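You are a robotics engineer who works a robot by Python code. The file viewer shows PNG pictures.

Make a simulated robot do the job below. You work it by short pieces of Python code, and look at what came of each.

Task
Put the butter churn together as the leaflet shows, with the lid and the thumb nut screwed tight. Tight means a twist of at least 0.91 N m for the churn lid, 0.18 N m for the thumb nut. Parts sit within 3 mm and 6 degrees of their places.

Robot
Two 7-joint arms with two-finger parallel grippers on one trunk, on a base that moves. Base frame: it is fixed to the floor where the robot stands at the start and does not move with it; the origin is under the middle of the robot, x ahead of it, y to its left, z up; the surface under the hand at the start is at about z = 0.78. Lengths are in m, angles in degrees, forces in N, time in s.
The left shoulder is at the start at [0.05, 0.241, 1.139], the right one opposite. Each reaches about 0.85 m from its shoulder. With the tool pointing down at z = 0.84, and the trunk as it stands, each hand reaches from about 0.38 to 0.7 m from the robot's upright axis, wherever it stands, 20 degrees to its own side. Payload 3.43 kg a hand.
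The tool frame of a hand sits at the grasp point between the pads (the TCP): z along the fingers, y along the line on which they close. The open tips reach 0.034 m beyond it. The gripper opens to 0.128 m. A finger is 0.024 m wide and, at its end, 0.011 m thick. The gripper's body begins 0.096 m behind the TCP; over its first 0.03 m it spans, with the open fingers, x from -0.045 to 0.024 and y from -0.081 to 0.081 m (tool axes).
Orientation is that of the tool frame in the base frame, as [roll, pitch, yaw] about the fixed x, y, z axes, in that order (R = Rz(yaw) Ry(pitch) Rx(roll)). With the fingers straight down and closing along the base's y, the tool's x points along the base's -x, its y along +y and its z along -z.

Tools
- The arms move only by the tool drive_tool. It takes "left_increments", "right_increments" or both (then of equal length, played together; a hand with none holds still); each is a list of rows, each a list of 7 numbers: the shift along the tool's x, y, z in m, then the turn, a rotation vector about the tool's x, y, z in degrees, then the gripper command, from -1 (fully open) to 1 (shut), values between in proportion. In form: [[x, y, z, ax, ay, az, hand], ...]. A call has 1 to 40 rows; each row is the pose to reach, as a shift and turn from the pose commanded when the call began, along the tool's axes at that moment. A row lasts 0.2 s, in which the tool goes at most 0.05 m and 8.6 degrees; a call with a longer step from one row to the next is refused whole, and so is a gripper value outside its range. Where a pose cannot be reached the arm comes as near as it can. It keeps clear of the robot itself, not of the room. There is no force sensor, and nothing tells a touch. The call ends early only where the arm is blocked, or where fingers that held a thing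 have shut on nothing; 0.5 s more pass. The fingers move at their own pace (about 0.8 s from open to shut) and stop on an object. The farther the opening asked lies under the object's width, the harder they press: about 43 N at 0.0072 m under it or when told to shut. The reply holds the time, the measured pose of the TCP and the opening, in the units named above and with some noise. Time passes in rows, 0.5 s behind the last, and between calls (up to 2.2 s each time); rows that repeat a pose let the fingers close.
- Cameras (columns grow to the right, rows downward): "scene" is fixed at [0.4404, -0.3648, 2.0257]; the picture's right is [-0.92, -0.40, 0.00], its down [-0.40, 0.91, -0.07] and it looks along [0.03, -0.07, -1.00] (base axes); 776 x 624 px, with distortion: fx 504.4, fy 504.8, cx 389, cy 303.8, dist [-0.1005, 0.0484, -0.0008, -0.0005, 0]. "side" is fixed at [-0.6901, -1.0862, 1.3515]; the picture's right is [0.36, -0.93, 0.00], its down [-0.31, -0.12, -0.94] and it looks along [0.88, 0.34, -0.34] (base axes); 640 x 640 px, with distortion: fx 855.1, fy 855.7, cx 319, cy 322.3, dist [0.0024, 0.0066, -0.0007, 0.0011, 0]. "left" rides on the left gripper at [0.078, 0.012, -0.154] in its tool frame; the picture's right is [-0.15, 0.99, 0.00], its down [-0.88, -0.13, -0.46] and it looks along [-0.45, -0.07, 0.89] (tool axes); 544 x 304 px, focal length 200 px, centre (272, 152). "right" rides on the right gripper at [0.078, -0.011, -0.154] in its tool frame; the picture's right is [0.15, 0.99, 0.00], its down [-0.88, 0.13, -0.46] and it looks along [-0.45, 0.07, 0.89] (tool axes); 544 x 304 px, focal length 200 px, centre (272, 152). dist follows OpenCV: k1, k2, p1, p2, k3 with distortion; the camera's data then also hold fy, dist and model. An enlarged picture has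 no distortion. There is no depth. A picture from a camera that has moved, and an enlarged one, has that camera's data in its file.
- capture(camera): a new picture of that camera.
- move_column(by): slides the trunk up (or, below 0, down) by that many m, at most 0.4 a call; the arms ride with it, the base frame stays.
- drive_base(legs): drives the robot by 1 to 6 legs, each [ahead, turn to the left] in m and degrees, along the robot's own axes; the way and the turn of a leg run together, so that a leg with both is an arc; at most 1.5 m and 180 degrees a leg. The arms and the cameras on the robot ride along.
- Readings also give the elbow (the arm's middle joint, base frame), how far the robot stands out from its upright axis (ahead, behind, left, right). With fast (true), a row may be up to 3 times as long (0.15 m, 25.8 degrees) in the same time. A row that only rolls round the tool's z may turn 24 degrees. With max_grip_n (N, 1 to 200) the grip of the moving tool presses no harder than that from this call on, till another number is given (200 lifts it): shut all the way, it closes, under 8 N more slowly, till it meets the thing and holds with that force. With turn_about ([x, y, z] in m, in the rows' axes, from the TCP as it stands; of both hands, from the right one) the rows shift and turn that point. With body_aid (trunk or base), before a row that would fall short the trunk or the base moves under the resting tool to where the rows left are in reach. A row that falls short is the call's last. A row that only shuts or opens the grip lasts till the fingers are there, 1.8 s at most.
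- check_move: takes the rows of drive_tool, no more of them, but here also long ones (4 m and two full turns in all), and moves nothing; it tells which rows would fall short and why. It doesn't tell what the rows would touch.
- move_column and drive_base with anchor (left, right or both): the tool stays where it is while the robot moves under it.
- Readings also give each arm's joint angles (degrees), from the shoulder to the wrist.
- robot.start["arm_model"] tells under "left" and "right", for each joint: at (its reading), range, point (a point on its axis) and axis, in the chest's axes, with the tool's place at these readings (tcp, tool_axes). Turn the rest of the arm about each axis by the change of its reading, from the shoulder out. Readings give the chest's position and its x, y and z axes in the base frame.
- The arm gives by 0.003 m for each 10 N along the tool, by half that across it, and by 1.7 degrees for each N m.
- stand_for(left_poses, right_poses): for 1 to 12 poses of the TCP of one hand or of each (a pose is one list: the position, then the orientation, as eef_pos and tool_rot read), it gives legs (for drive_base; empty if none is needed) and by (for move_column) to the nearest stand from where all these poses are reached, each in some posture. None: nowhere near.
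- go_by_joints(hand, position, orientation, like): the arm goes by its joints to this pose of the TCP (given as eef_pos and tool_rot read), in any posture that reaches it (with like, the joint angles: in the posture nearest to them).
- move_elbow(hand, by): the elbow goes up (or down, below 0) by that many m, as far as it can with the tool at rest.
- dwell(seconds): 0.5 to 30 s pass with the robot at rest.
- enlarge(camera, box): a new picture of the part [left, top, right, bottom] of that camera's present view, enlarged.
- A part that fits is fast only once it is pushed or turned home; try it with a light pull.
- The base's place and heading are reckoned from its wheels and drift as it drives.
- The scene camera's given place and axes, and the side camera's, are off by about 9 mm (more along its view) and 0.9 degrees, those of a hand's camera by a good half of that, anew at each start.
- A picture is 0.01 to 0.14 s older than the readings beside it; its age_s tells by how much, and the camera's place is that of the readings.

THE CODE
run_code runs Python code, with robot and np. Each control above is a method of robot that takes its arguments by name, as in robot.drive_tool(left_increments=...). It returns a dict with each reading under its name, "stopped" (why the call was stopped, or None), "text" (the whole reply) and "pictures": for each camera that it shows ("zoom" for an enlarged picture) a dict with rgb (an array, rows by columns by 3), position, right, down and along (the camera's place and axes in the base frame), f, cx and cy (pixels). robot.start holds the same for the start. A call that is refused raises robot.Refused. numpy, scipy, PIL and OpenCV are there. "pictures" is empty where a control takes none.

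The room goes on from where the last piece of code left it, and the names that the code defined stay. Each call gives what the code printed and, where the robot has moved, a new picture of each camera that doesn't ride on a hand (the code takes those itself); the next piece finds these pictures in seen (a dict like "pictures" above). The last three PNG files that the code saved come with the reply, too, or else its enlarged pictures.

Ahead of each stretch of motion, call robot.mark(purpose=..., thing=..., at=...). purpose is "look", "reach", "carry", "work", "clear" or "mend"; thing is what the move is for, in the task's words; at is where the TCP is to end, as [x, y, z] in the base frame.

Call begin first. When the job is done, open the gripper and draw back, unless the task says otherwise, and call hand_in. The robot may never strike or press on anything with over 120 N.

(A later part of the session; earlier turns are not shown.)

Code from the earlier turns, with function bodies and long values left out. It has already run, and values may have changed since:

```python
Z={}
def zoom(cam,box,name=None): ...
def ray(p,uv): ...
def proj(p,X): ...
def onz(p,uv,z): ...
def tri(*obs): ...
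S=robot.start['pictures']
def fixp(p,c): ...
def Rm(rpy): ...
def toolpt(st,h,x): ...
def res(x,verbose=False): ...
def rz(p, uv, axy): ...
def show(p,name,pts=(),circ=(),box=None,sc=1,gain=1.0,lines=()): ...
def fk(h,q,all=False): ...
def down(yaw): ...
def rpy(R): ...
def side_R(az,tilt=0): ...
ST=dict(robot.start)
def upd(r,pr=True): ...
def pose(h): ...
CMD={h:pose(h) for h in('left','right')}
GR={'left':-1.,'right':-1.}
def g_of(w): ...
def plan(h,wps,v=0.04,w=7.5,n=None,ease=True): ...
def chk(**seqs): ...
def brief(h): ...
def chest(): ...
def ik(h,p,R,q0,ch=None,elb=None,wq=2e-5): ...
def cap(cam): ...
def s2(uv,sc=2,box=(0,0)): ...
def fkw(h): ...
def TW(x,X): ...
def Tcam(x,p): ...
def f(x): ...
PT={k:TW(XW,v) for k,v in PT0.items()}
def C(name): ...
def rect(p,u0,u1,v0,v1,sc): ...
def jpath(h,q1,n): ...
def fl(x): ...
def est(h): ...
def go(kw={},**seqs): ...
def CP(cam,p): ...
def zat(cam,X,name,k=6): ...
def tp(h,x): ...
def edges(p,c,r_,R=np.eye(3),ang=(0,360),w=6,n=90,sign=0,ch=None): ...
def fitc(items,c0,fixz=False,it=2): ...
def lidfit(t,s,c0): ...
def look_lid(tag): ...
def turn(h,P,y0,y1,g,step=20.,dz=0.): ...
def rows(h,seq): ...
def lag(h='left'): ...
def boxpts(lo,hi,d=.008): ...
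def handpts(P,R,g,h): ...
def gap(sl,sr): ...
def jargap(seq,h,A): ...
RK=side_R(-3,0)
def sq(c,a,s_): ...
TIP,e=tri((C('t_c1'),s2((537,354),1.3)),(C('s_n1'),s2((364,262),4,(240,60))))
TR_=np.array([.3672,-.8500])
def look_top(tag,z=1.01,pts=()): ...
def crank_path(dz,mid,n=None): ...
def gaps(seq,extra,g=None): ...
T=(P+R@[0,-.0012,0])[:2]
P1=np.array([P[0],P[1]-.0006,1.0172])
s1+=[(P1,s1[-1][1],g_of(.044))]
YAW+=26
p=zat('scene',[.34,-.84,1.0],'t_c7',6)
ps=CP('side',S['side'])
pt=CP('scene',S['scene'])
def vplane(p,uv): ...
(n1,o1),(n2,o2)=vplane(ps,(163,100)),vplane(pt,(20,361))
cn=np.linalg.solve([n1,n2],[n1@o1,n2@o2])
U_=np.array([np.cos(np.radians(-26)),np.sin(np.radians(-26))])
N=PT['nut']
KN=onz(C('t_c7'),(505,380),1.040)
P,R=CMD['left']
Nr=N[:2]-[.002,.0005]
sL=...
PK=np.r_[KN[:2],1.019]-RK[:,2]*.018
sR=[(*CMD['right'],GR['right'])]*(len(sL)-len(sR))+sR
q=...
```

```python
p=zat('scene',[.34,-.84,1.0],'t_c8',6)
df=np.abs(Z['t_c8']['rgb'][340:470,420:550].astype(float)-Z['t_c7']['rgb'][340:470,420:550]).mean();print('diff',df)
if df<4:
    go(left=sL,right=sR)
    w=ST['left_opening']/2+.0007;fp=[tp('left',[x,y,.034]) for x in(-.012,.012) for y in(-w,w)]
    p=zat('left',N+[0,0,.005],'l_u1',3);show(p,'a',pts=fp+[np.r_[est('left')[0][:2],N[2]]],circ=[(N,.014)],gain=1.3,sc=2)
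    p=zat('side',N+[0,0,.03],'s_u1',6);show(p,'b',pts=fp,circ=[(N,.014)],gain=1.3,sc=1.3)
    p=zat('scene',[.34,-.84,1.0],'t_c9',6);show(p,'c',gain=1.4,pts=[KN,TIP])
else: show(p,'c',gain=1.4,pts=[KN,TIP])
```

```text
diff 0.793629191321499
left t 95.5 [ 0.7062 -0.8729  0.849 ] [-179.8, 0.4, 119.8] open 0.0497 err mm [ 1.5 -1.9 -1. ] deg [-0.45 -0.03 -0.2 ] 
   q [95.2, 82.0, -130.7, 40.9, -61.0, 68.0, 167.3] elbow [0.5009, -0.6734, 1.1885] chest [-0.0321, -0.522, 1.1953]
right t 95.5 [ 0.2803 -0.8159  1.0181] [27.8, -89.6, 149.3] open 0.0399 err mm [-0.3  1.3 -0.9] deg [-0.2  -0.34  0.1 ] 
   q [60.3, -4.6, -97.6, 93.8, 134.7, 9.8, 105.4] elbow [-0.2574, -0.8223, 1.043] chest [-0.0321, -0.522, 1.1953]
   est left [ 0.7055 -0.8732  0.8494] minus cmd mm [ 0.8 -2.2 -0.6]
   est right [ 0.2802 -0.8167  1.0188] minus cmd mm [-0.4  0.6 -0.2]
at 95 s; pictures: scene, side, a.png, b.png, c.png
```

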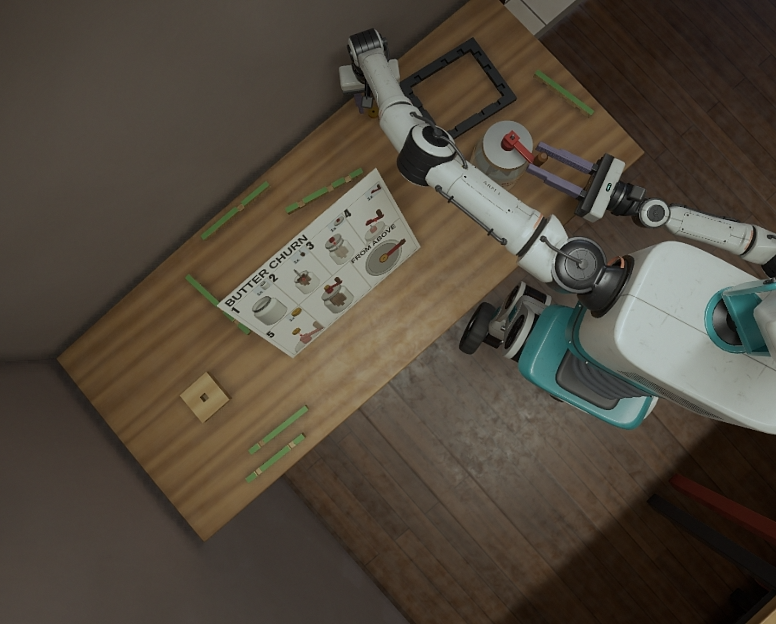

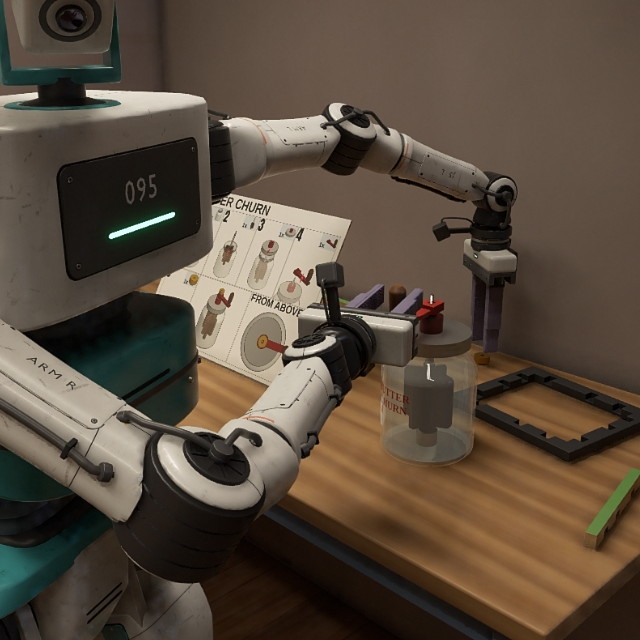

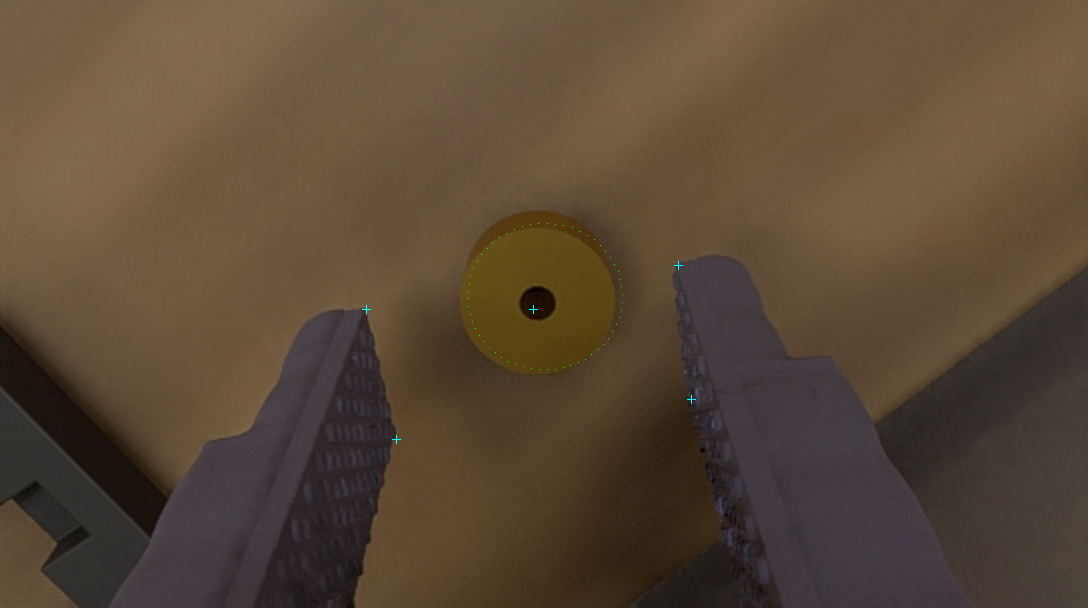

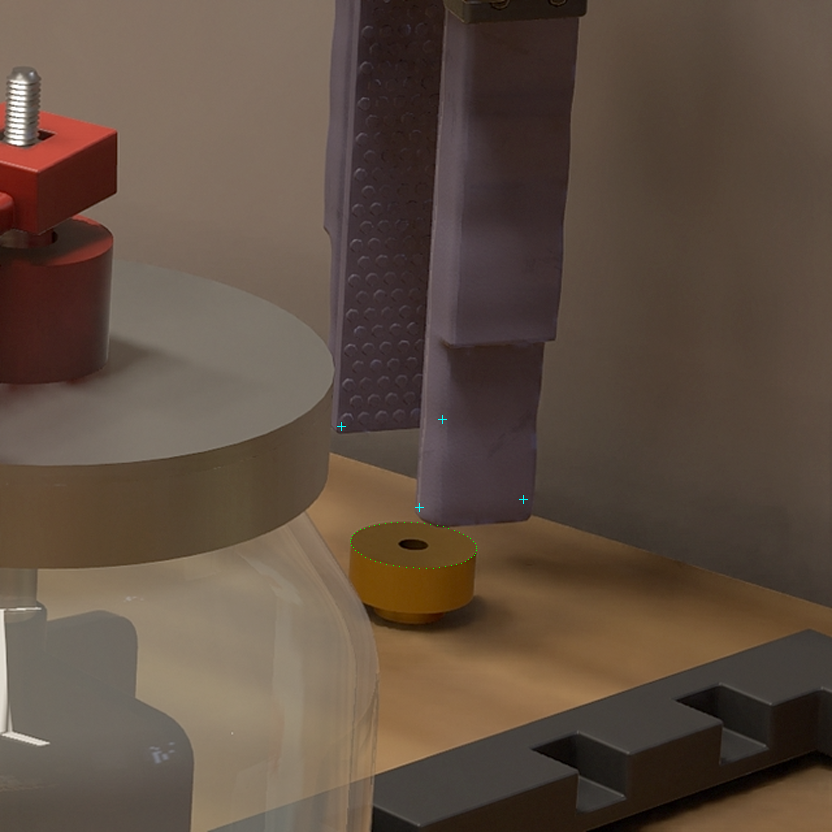

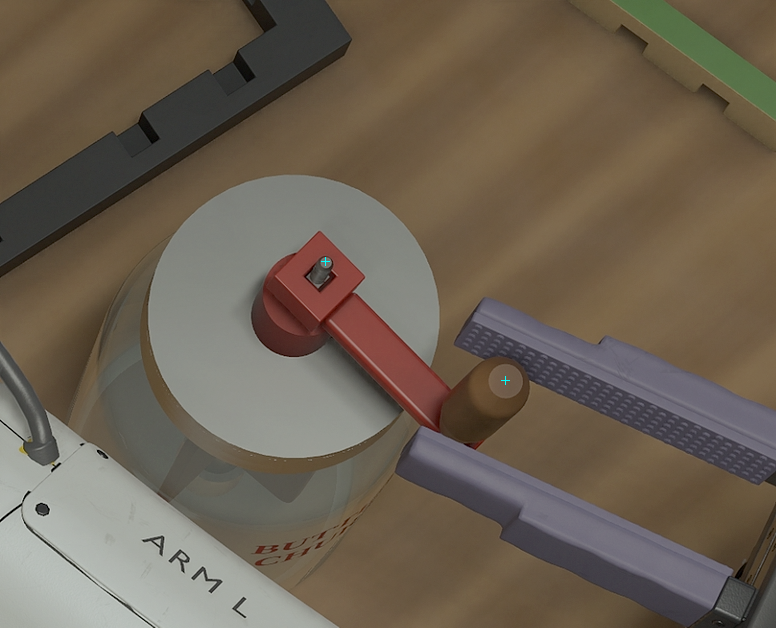

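```python
p=C('l_u1');P,R=est('left');n0=onz(p,s2((537,303)),.796)
nf=fitc([(p,0,.014,dict()),(p,0,.0031,dict(n=40))],n0,fixz=True);print(nf,R.T@(nf[0]-P))
T=CMD['left'][0][:2]+(nf[0]-tp('left',[0,0,.022]))[:2]
sL=plan('left',[([T[0],T[1],.836],down(480),g_of(.045)),([T[0],T[1],.8185],down(480),g_of(.04))],v=.018)
sR=plan('right',[(CMD['right'][0]+[0,-.0005,0],RK,g_of(.0235))],n=len(sL))
if 'every row' in chk(left=sL)['text']: go(left=sL,right=sR)
w=ST['left_opening']/2+.0007;fp=[tp('left',[x,y,.034]) for x in(-.012,.012) for y in(-w,w)]
p=zat('left',N,'l_u2',5);P,R=est('left');nf=fitc([(p,0,.014,dict(w=10)),(p,0,.0031,dict(n=40,w=8))],nf[0],fixz=True);print(nf,R.T@(nf[0]-P))
show(p,'a',pts=fp+[tp('left',[0,0,.022])],circ=[(nf[0],.014)],gain=1.3,sc=2)
p=zat('side',N+[0,0,.03],'s_u2',6);show(p,'b',pts=fp,circ=[(N,.014)],gain=1.4,sc=3,box=[180,260,460,540])
p=zat('scene',[.34,-.84,1.0],'t_c10',6);show(p,'c',gain=1.4,pts=[KN,TIP])
```

```text
(array([ 0.7055, -0.8714,  0.796 ]), 0.25, [88, 40]) [0.0018 0.0011 0.0533]
every row is in reach
left t 96.5 [ 0.7046 -0.8703  0.8168] [-179.8, 0.4, 119.8] open 0.0418 err mm [-0.2 -1.2 -1.7] deg [-0.45 -0.03 -0.2 ] 
   q [85.6, 79.1, -130.9, 37.8, -51.7, 63.3, 164.1] elbow [0.4993, -0.6859, 1.1752] chest [-0.0321, -0.5221, 1.1953]
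right t 96.5 [ 0.2803 -0.8159  1.0181] [35.0, -89.7, 141.8] open 0.0252 err mm [-0.3  1.8 -0.9] deg [-0.19 -0.24 -0.2 ] 
   q [60.4, -4.7, -97.6, 93.8, 134.8, 9.9, 105.4] elbow [-0.2574, -0.8223, 1.043] chest [-0.0321, -0.5221, 1.1953]
   est left [ 0.7045 -0.87    0.8176] minus cmd mm [-0.3 -0.9 -0.9]
   est right [ 0.2806 -0.8166  1.0194] minus cmd mm [-0.   1.1  0.4]
(array([ 0.7052, -0.8714,  0.796 ]), 0.5, [90, 40]) [-0.0015  0.      0.0216]
at 97 s; pictures: scene, side, a.png, b.png, c.png
```

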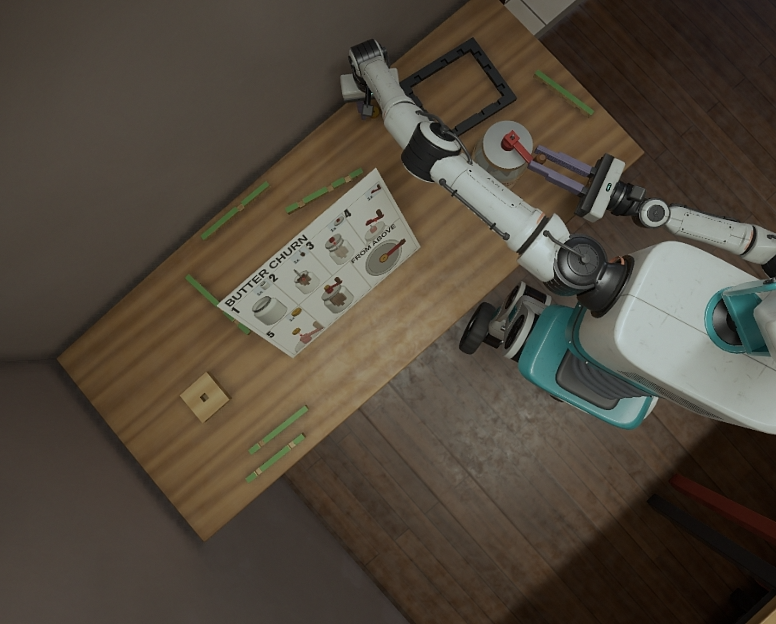

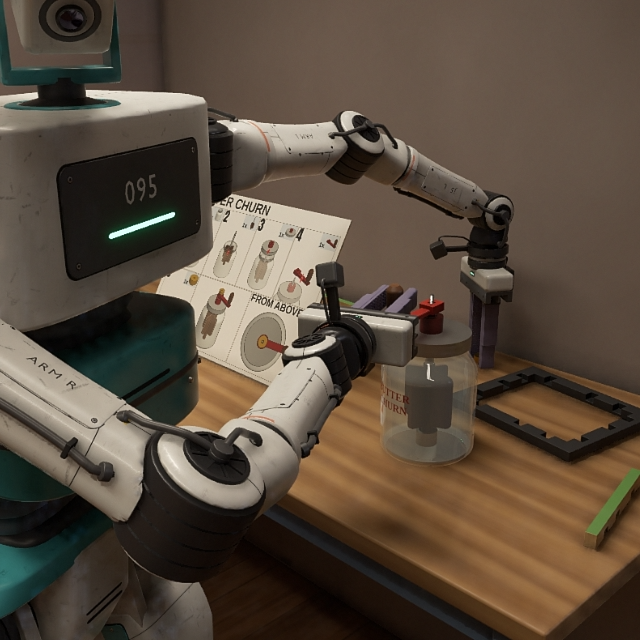

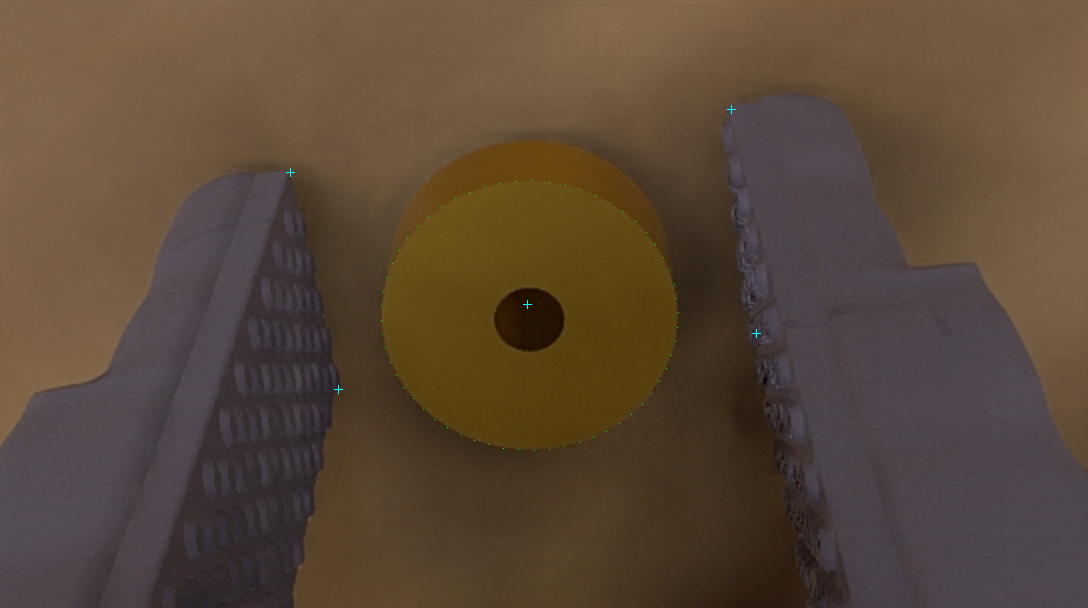

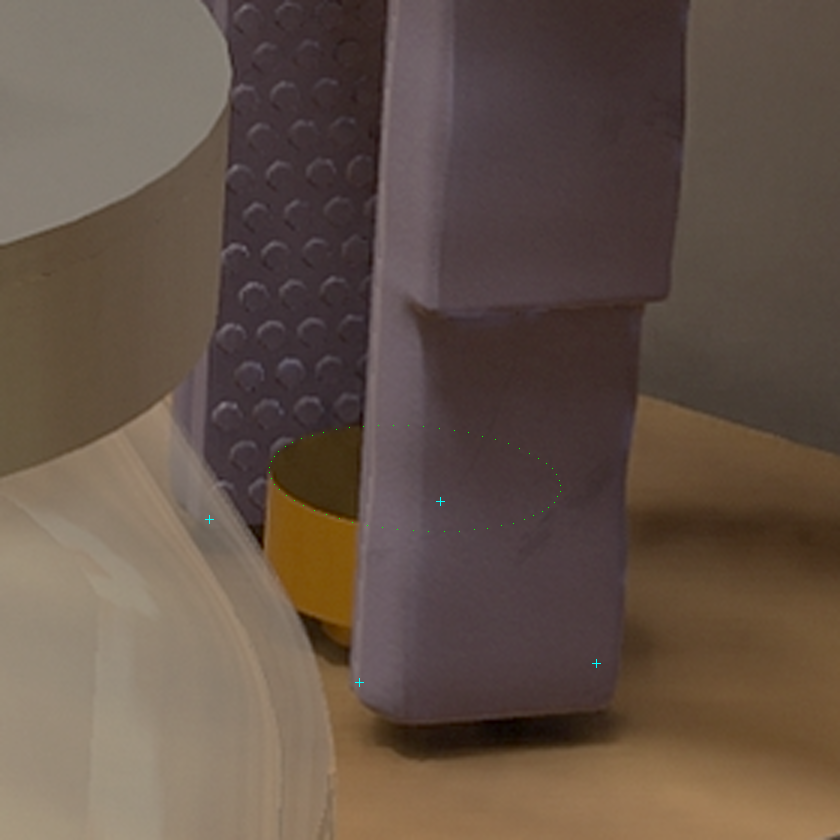

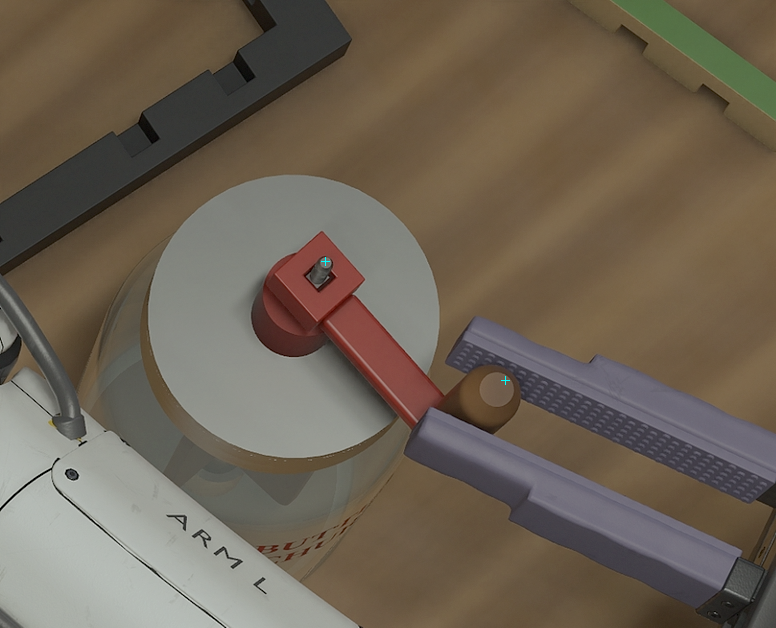

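```python
P,R=CMD['left'];P=P+R@[-.0017,0,-.0002]
go(dict(max_grip_n=22),left=[(P,R,g_of(.036)),(P,R,1.)])
p=zat('left',N,'l_u3',5);Pe,Re=est('left');nf=fitc([(p,0,.014,dict(w=10)),(p,0,.0031,dict(n=40,w=8))],nf[0],fixz=True);NO=Re.T@(nf[0]-Pe);print(nf,NO)
assert .025<ST['left_opening']<.03
robot.mark(purpose='carry',thing='thumb nut',at=[.367,-.85,1.04])
YAW=42.;T=TR_-(down(YAW)@NO)[:2]+[0,.0008]
sL=plan('left',[(P+[-.003,.001,.03],down(118)),([.66,-.868,.93],down(103)),([.55,-.862,1.01],down(73)),([.43,-.853,1.058],down(52)),([T[0],T[1],1.0505],down(YAW))],v=.035,w=8)
NUT=boxpts([-.014,-.014,.022],[.014,.014,.037],.005)
a_,b_=gaps(sL,NUT,g_of(.028));assert a_>.012 and b_>.005
if 'every row' in chk(left=sL)['text']:
    go(left=sL);look_top('u4',1.015)
    show(C('t_u4'),'c',pts=[TIP],box=[290,190,510,410],sc=4,gain=1.5)
```

```text
left t 97.6 [ 0.7054 -0.8713  0.8166] [-179.8, 0.4, 119.7] open 0.027 err mm [-0.2 -0.8 -2.1] deg [-0.45 -0.03 -0.3 ] 
   q [84.6, 78.4, -130.7, 36.4, -50.5, 63.6, 163.3] elbow [0.4984, -0.6913, 1.1712] chest [-0.0321, -0.522, 1.1953]
   est left [ 0.7059 -0.8711  0.8176] minus cmd mm [ 0.3 -0.6 -1.1]
(array([ 0.7053, -0.8705,  0.796 ]), 0.63, [82, 40]) [ 0.0009 -0.0001  0.0216]
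[0.324, 0.315, 0.299, 0.28, 0.259, 0.237, 0.213, 0.188, 0.168, 0.151, 0.123, 0.092, 0.059, 0.037, 0.027] [0.204, 0.201, 0.194, 0.184, 0.175, 0.156, 0.132, 0.108, 0.083, 0.068, 0.065, 0.036, 0.014, 0.009, 0.007]
every row is in reach
left t 101.1 [ 0.3673 -0.8507  1.0486] [179.8, 0.2, 41.9] open 0.027 err mm [ 0.7 -0.8 -1.9] deg [-0.28  0.02 -0.1 ] 
   q [111.3, 96.0, -91.1, 124.6, -80.3, 107.5, 166.7] elbow [0.5159, -0.6061, 1.1892] chest [-0.0321, -0.5221, 1.1953]
   est left [ 0.3671 -0.8512  1.049 ] minus cmd mm [ 0.5 -1.3 -1.5]
at 101 s; pictures: scene, side, a.png, b.png, c.png
```

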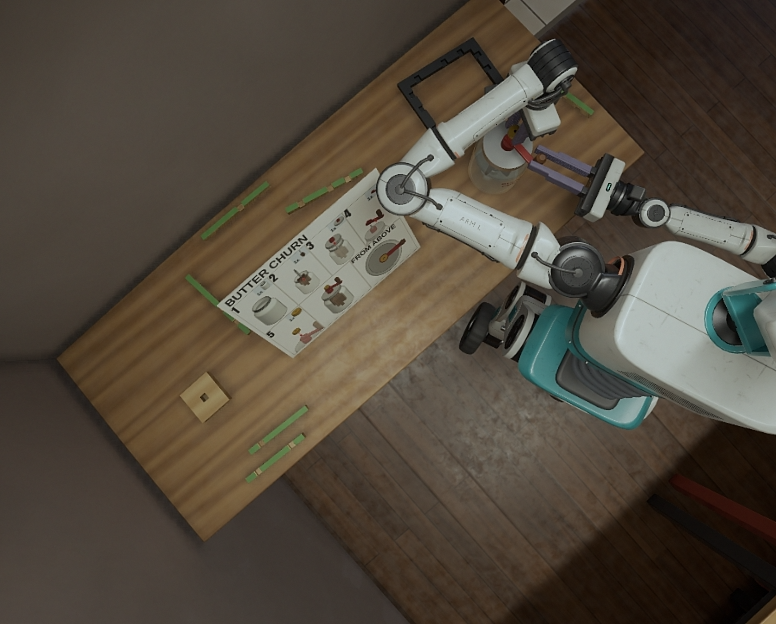

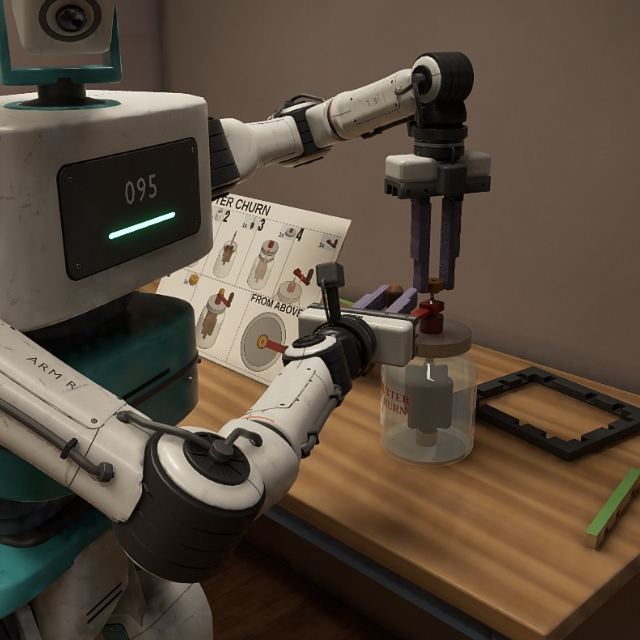

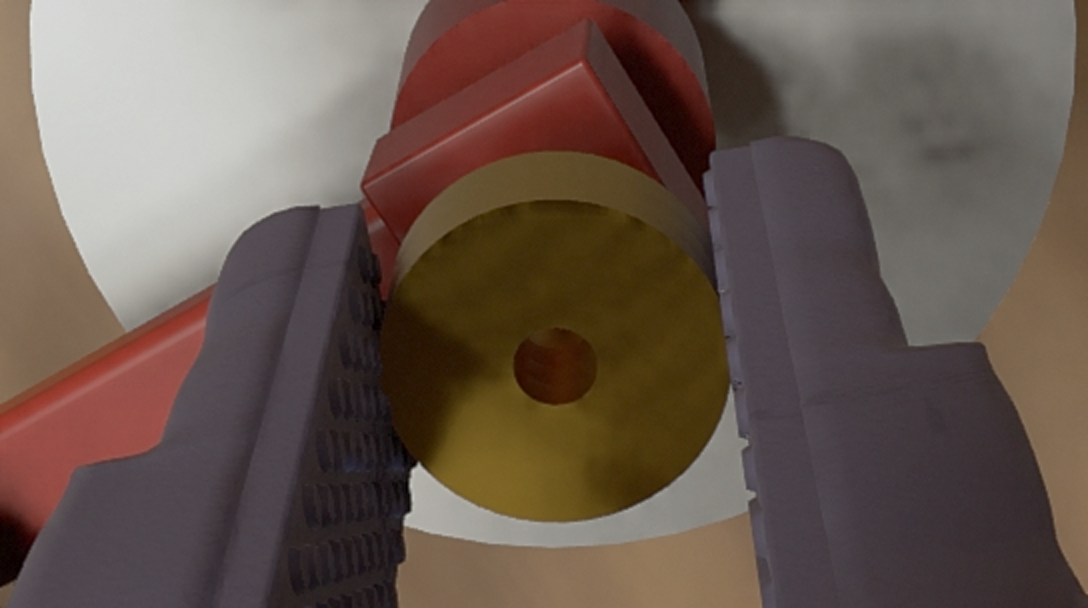

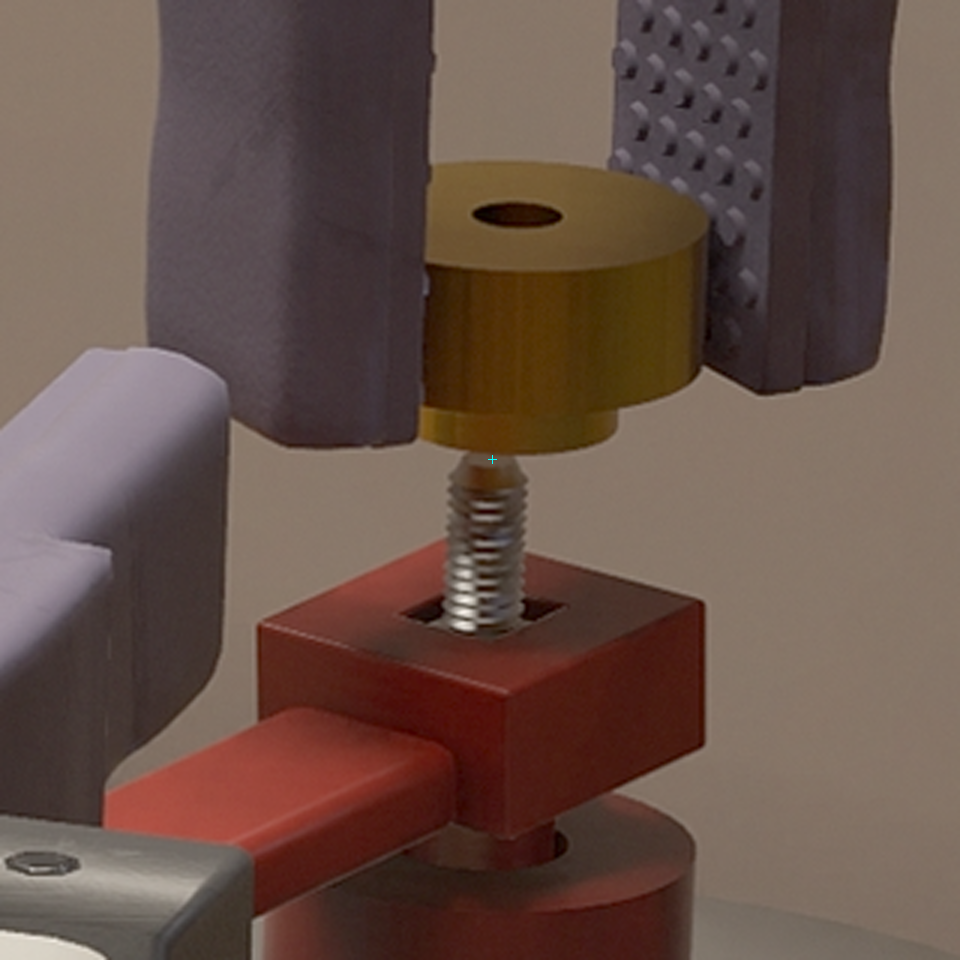

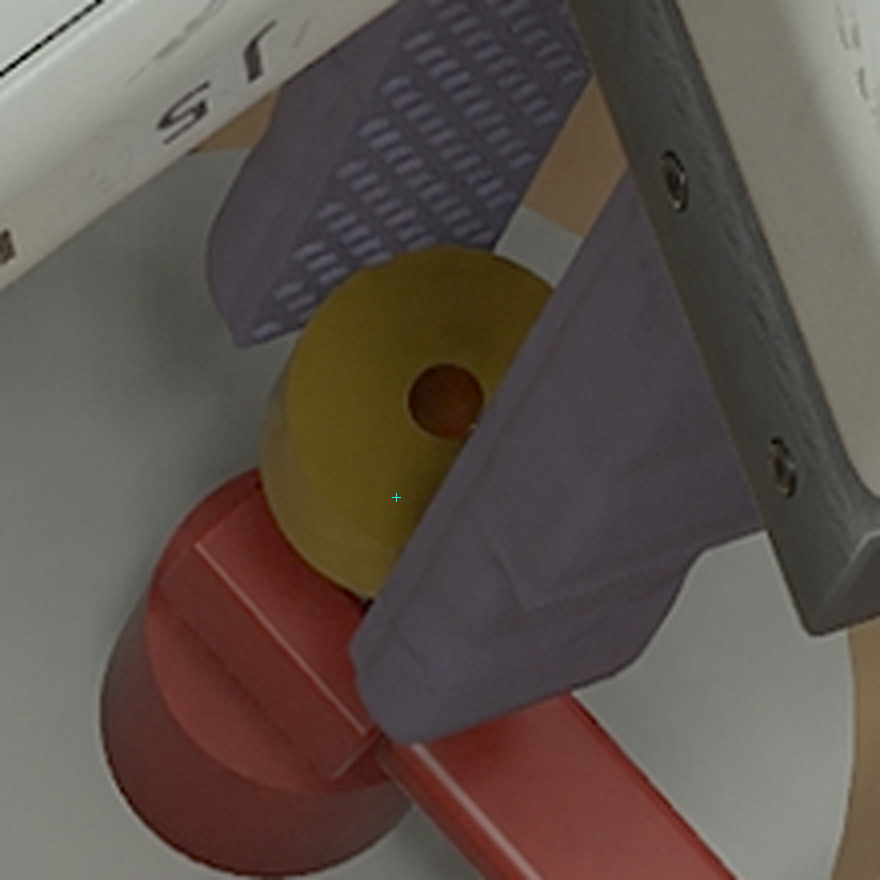

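```python
TIP,e=tri((C('t_c10'),(325.7,262.3)),(C('s_u4'),s2((488,460),3,(160,140))));print('tip',TIP,e)
nh,e=tri((C('t_u4'),s2((446,401),4,(290,190))),(C('s_u4'),s2((517,214),3,(160,140))));print('nut',nh,e,nh-TIP)
def nutfit(tag,c0): return fitc([(C('t_'+tag),0,.0032,dict(n=40,w=5)),(C('s_'+tag),0,.0032,dict(n=40,w=3,sign=1)),(C('s_'+tag),0,.014,dict(ang=(170,400),w=4)),(C('t_'+tag),0,.014,dict(ang=(-120,60),w=4,n=50))],c0,it=3)
nf=nutfit('u4',nh);print(nf,nf[0]-TIP)
p=C('l_u4');Pe,Re=est('left');n1=fitc([(p,0,.014,dict(w=8)),(p,0,.0032,dict(n=40,w=8))],tp('left',NO),fixz=True);NO=Re.T@(n1[0]-Pe);print(NO)
ax2=fitc([(p,-.022,.055,dict(w=12,n=180))],[TR_[0],TR_[1],.9765],fixz=True);print('hand cam offset',n1[0]-ax2[0])
d=(TIP-nf[0])[:2];assert np.linalg.norm(d)<.003
P,R=CMD['left'];go(left=[(P+[d[0],d[1],-.001],R,1.)])
look_top('u5',1.015);nf=nutfit('u5',nf[0]+[d[0],d[1],-.001]);print(nf,nf[0]-TIP)
show(C('t_u5'),'c',pts=[TIP],circ=[(nf[0],.014),(nf[0],.0032)],box=[290,190,510,410],sc=4,gain=1.5)
```

```text
tip [ 0.3693 -0.8492  1.0064] [0.0, 0.0]
nut [ 0.3701 -0.8504  1.0253] [0.0001, 0.0001] [ 0.0009 -0.0011  0.0188]
(array([ 0.3702, -0.8504,  1.0252]), 0.25, [38, 40, 87, 36]) [ 0.0009 -0.0012  0.0188]
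[ 0.0011 -0.0002  0.0216]
hand cam offset [ 0.0009 -0.0001  0.0508]
left t 101.6 [ 0.3658 -0.8501  1.0489] [179.7, 0.2, 41.9] open 0.027 err mm [ 0.1 -1.4 -0.6] deg [-0.36 -0.05 -0.1 ] 
   q [111.3, 96.2, -91.1, 125.0, -80.3, 107.6, 166.9] elbow [0.5154, -0.6064, 1.1901] chest [-0.0321, -0.5221, 1.1953]
   est left [ 0.3664 -0.8497  1.0487] minus cmd mm [ 0.8 -1.  -0.8]
(array([ 0.3698, -0.849 ,  1.0249]), 0.26, [39, 40, 84, 36]) [0.0005 0.0002 0.0184]
at 102 s; pictures: scene, side, a.png, b.png, c.png
```

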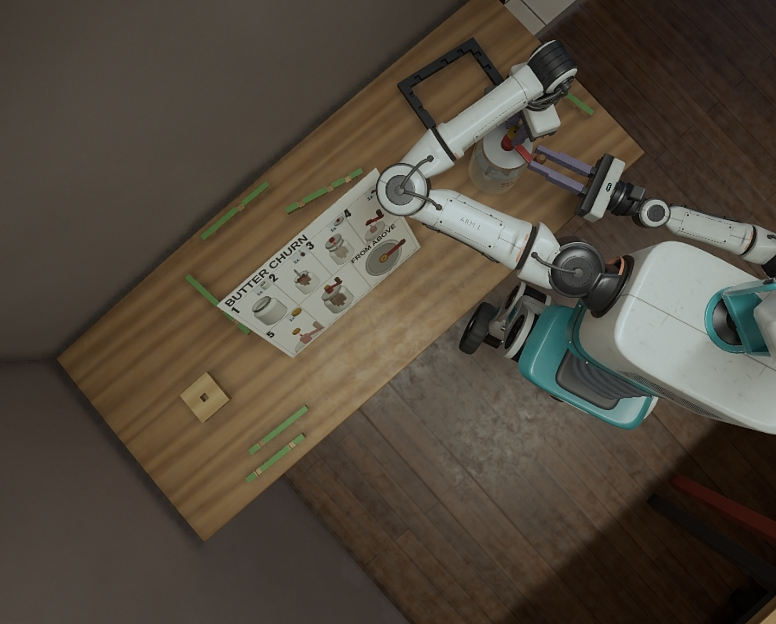

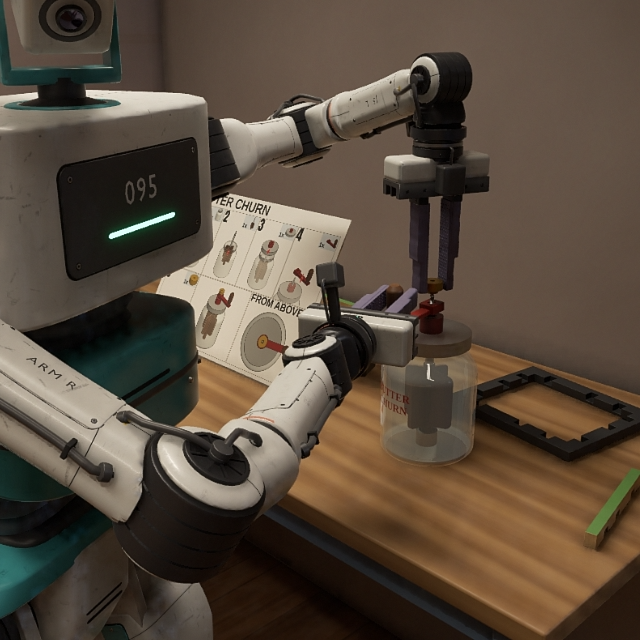

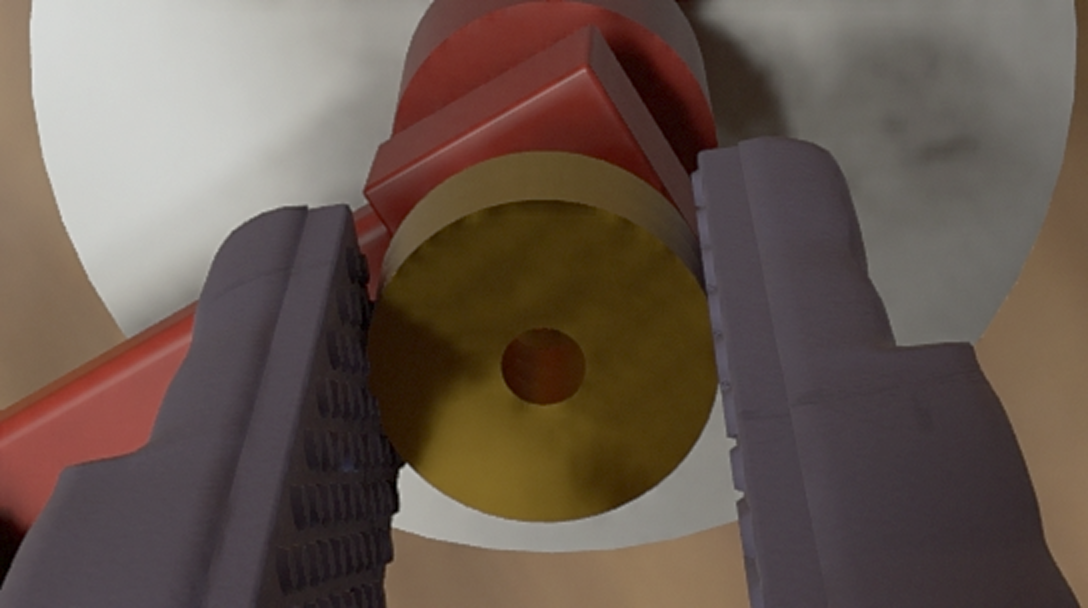

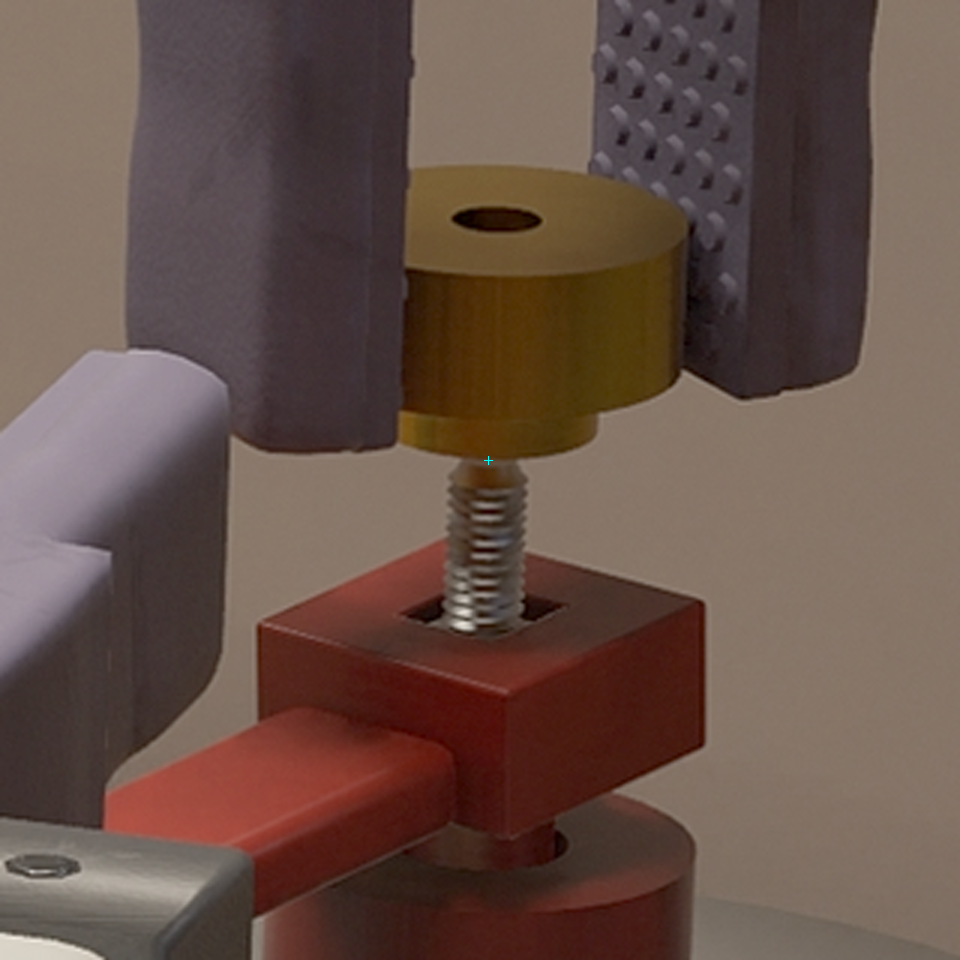

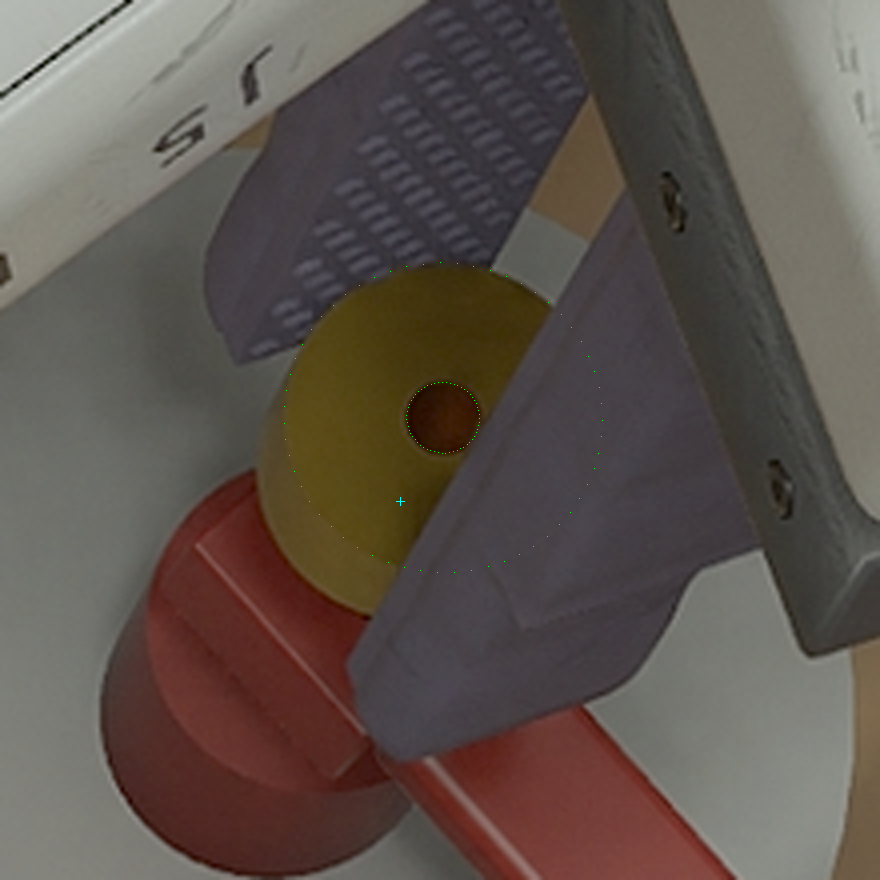

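```python
P,R=CMD['left'];T=P[:2]+[-.0002,0]
robot.mark(purpose='work',thing='thumb nut',at=fl([T[0],T[1],1.034]))
go(left=[(np.r_[T,z],R,1.) for z in(1.0475,1.045,1.0425,1.0405)])
def nutlook(tag):
    look_top(tag,1.005);c0=np.r_[TIP[:2],est('left')[0][2]-.0238];nf=nutfit(tag,c0);print('nut',nf,nf[0]-TIP)
    show(C('t_'+tag),'c',pts=[TIP],circ=[(nf[0],.014),(nf[0],.0032)],box=[230,140,670,500],sc=2.2,gain=1.5)
nutlook('u6')
```

```text
left t 102.6 [ 0.3655 -0.8491  1.0379] [179.7, 0.2, 42.0] open 0.027 err mm [ 0.  -0.4 -2.6] deg [-0.36 -0.05  0.  ] 
   q [110.3, 96.7, -91.8, 125.6, -81.3, 106.0, 166.7] elbow [0.5154, -0.6037, 1.1905] chest [-0.032, -0.5221, 1.1953]
   est left [ 0.3658 -0.8498  1.0394] minus cmd mm [ 0.4 -1.1 -1.1]
nut (array([ 0.3691, -0.849 ,  1.0162]), 0.25, [40, 40, 84, 42]) [-0.0002  0.0002  0.0098]
at 103 s; pictures: scene, side, a.png, b.png, c.png
```

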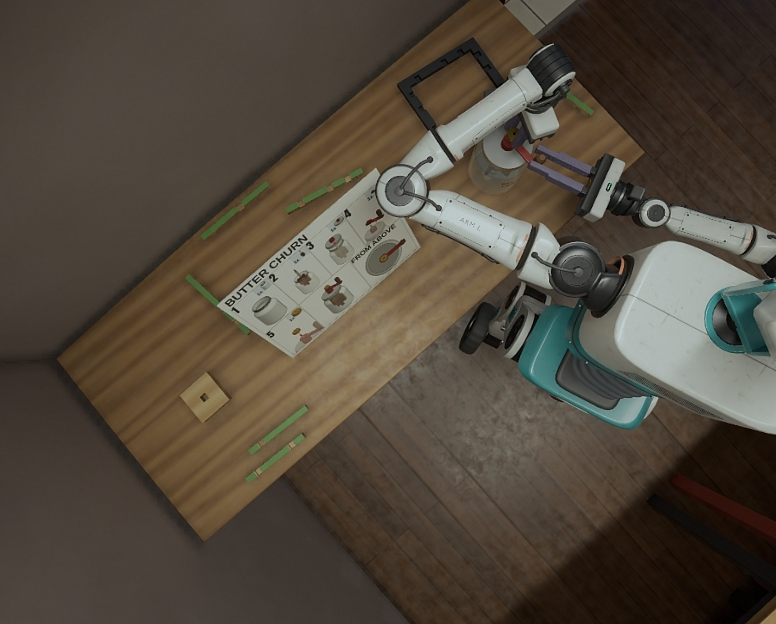

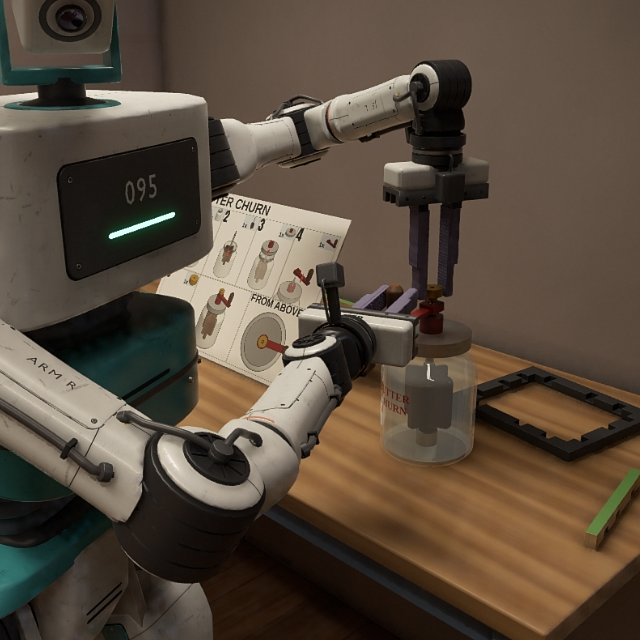

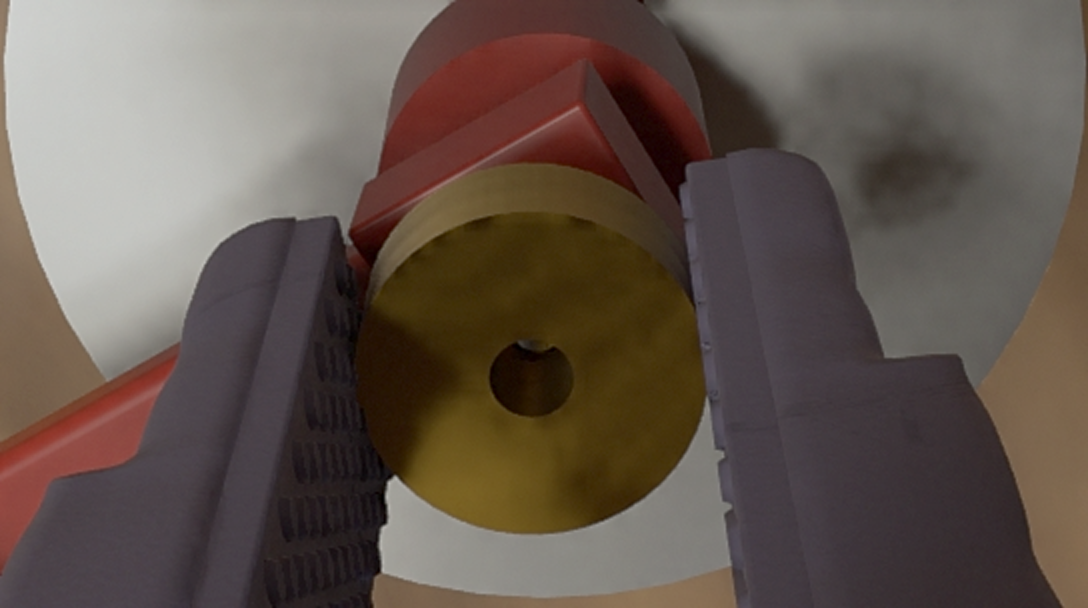

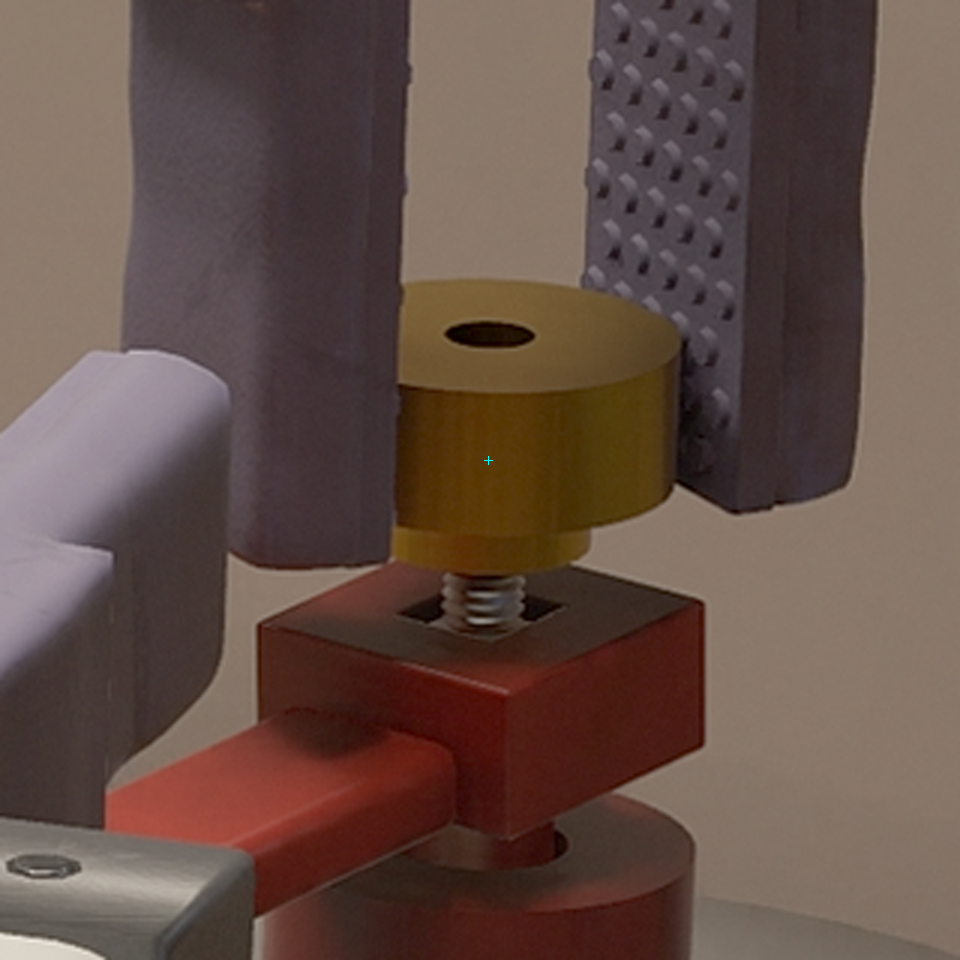

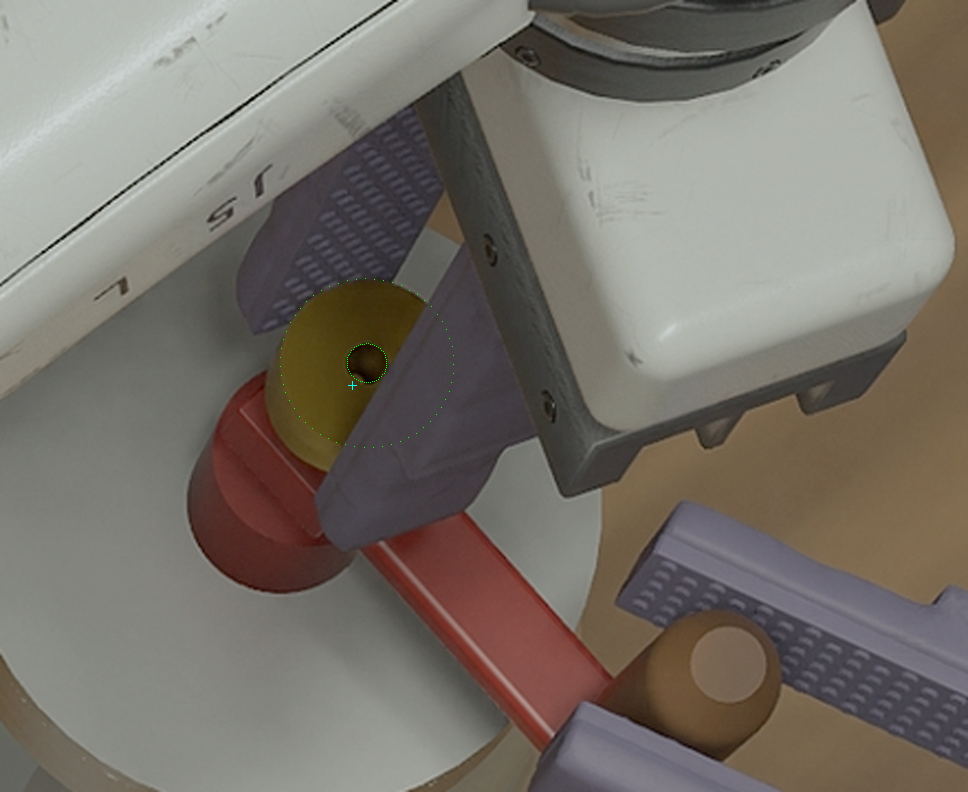

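```python
P,R=CMD['left'];T=P[:2]+[.0002,0]
go(left=[(np.r_[T,z],R,1.) for z in(1.038,1.0355,1.034)])
nutlook('u7')
```

```text
left t 103.4 [ 0.3656 -0.8505  1.0373] [179.4, 0.2, 42.0] open 0.027 err mm [-0.1 -1.8  3.3] deg [-0.58 -0.25  0.  ] 
   q [109.9, 97.0, -91.9, 125.8, -81.7, 105.5, 166.6] elbow [0.5131, -0.6007, 1.1872] chest [-0.0325, -0.5218, 1.1955]
   est left [ 0.3663 -0.8502  1.0377] minus cmd mm [ 0.6 -1.5  3.7]
nut (array([ 0.3693, -0.8491,  1.0144]), 0.25, [33, 40, 82, 38]) [0.0001 0.0002 0.008 ]
at 103 s; pictures: scene, side, a.png, b.png, c.png
```

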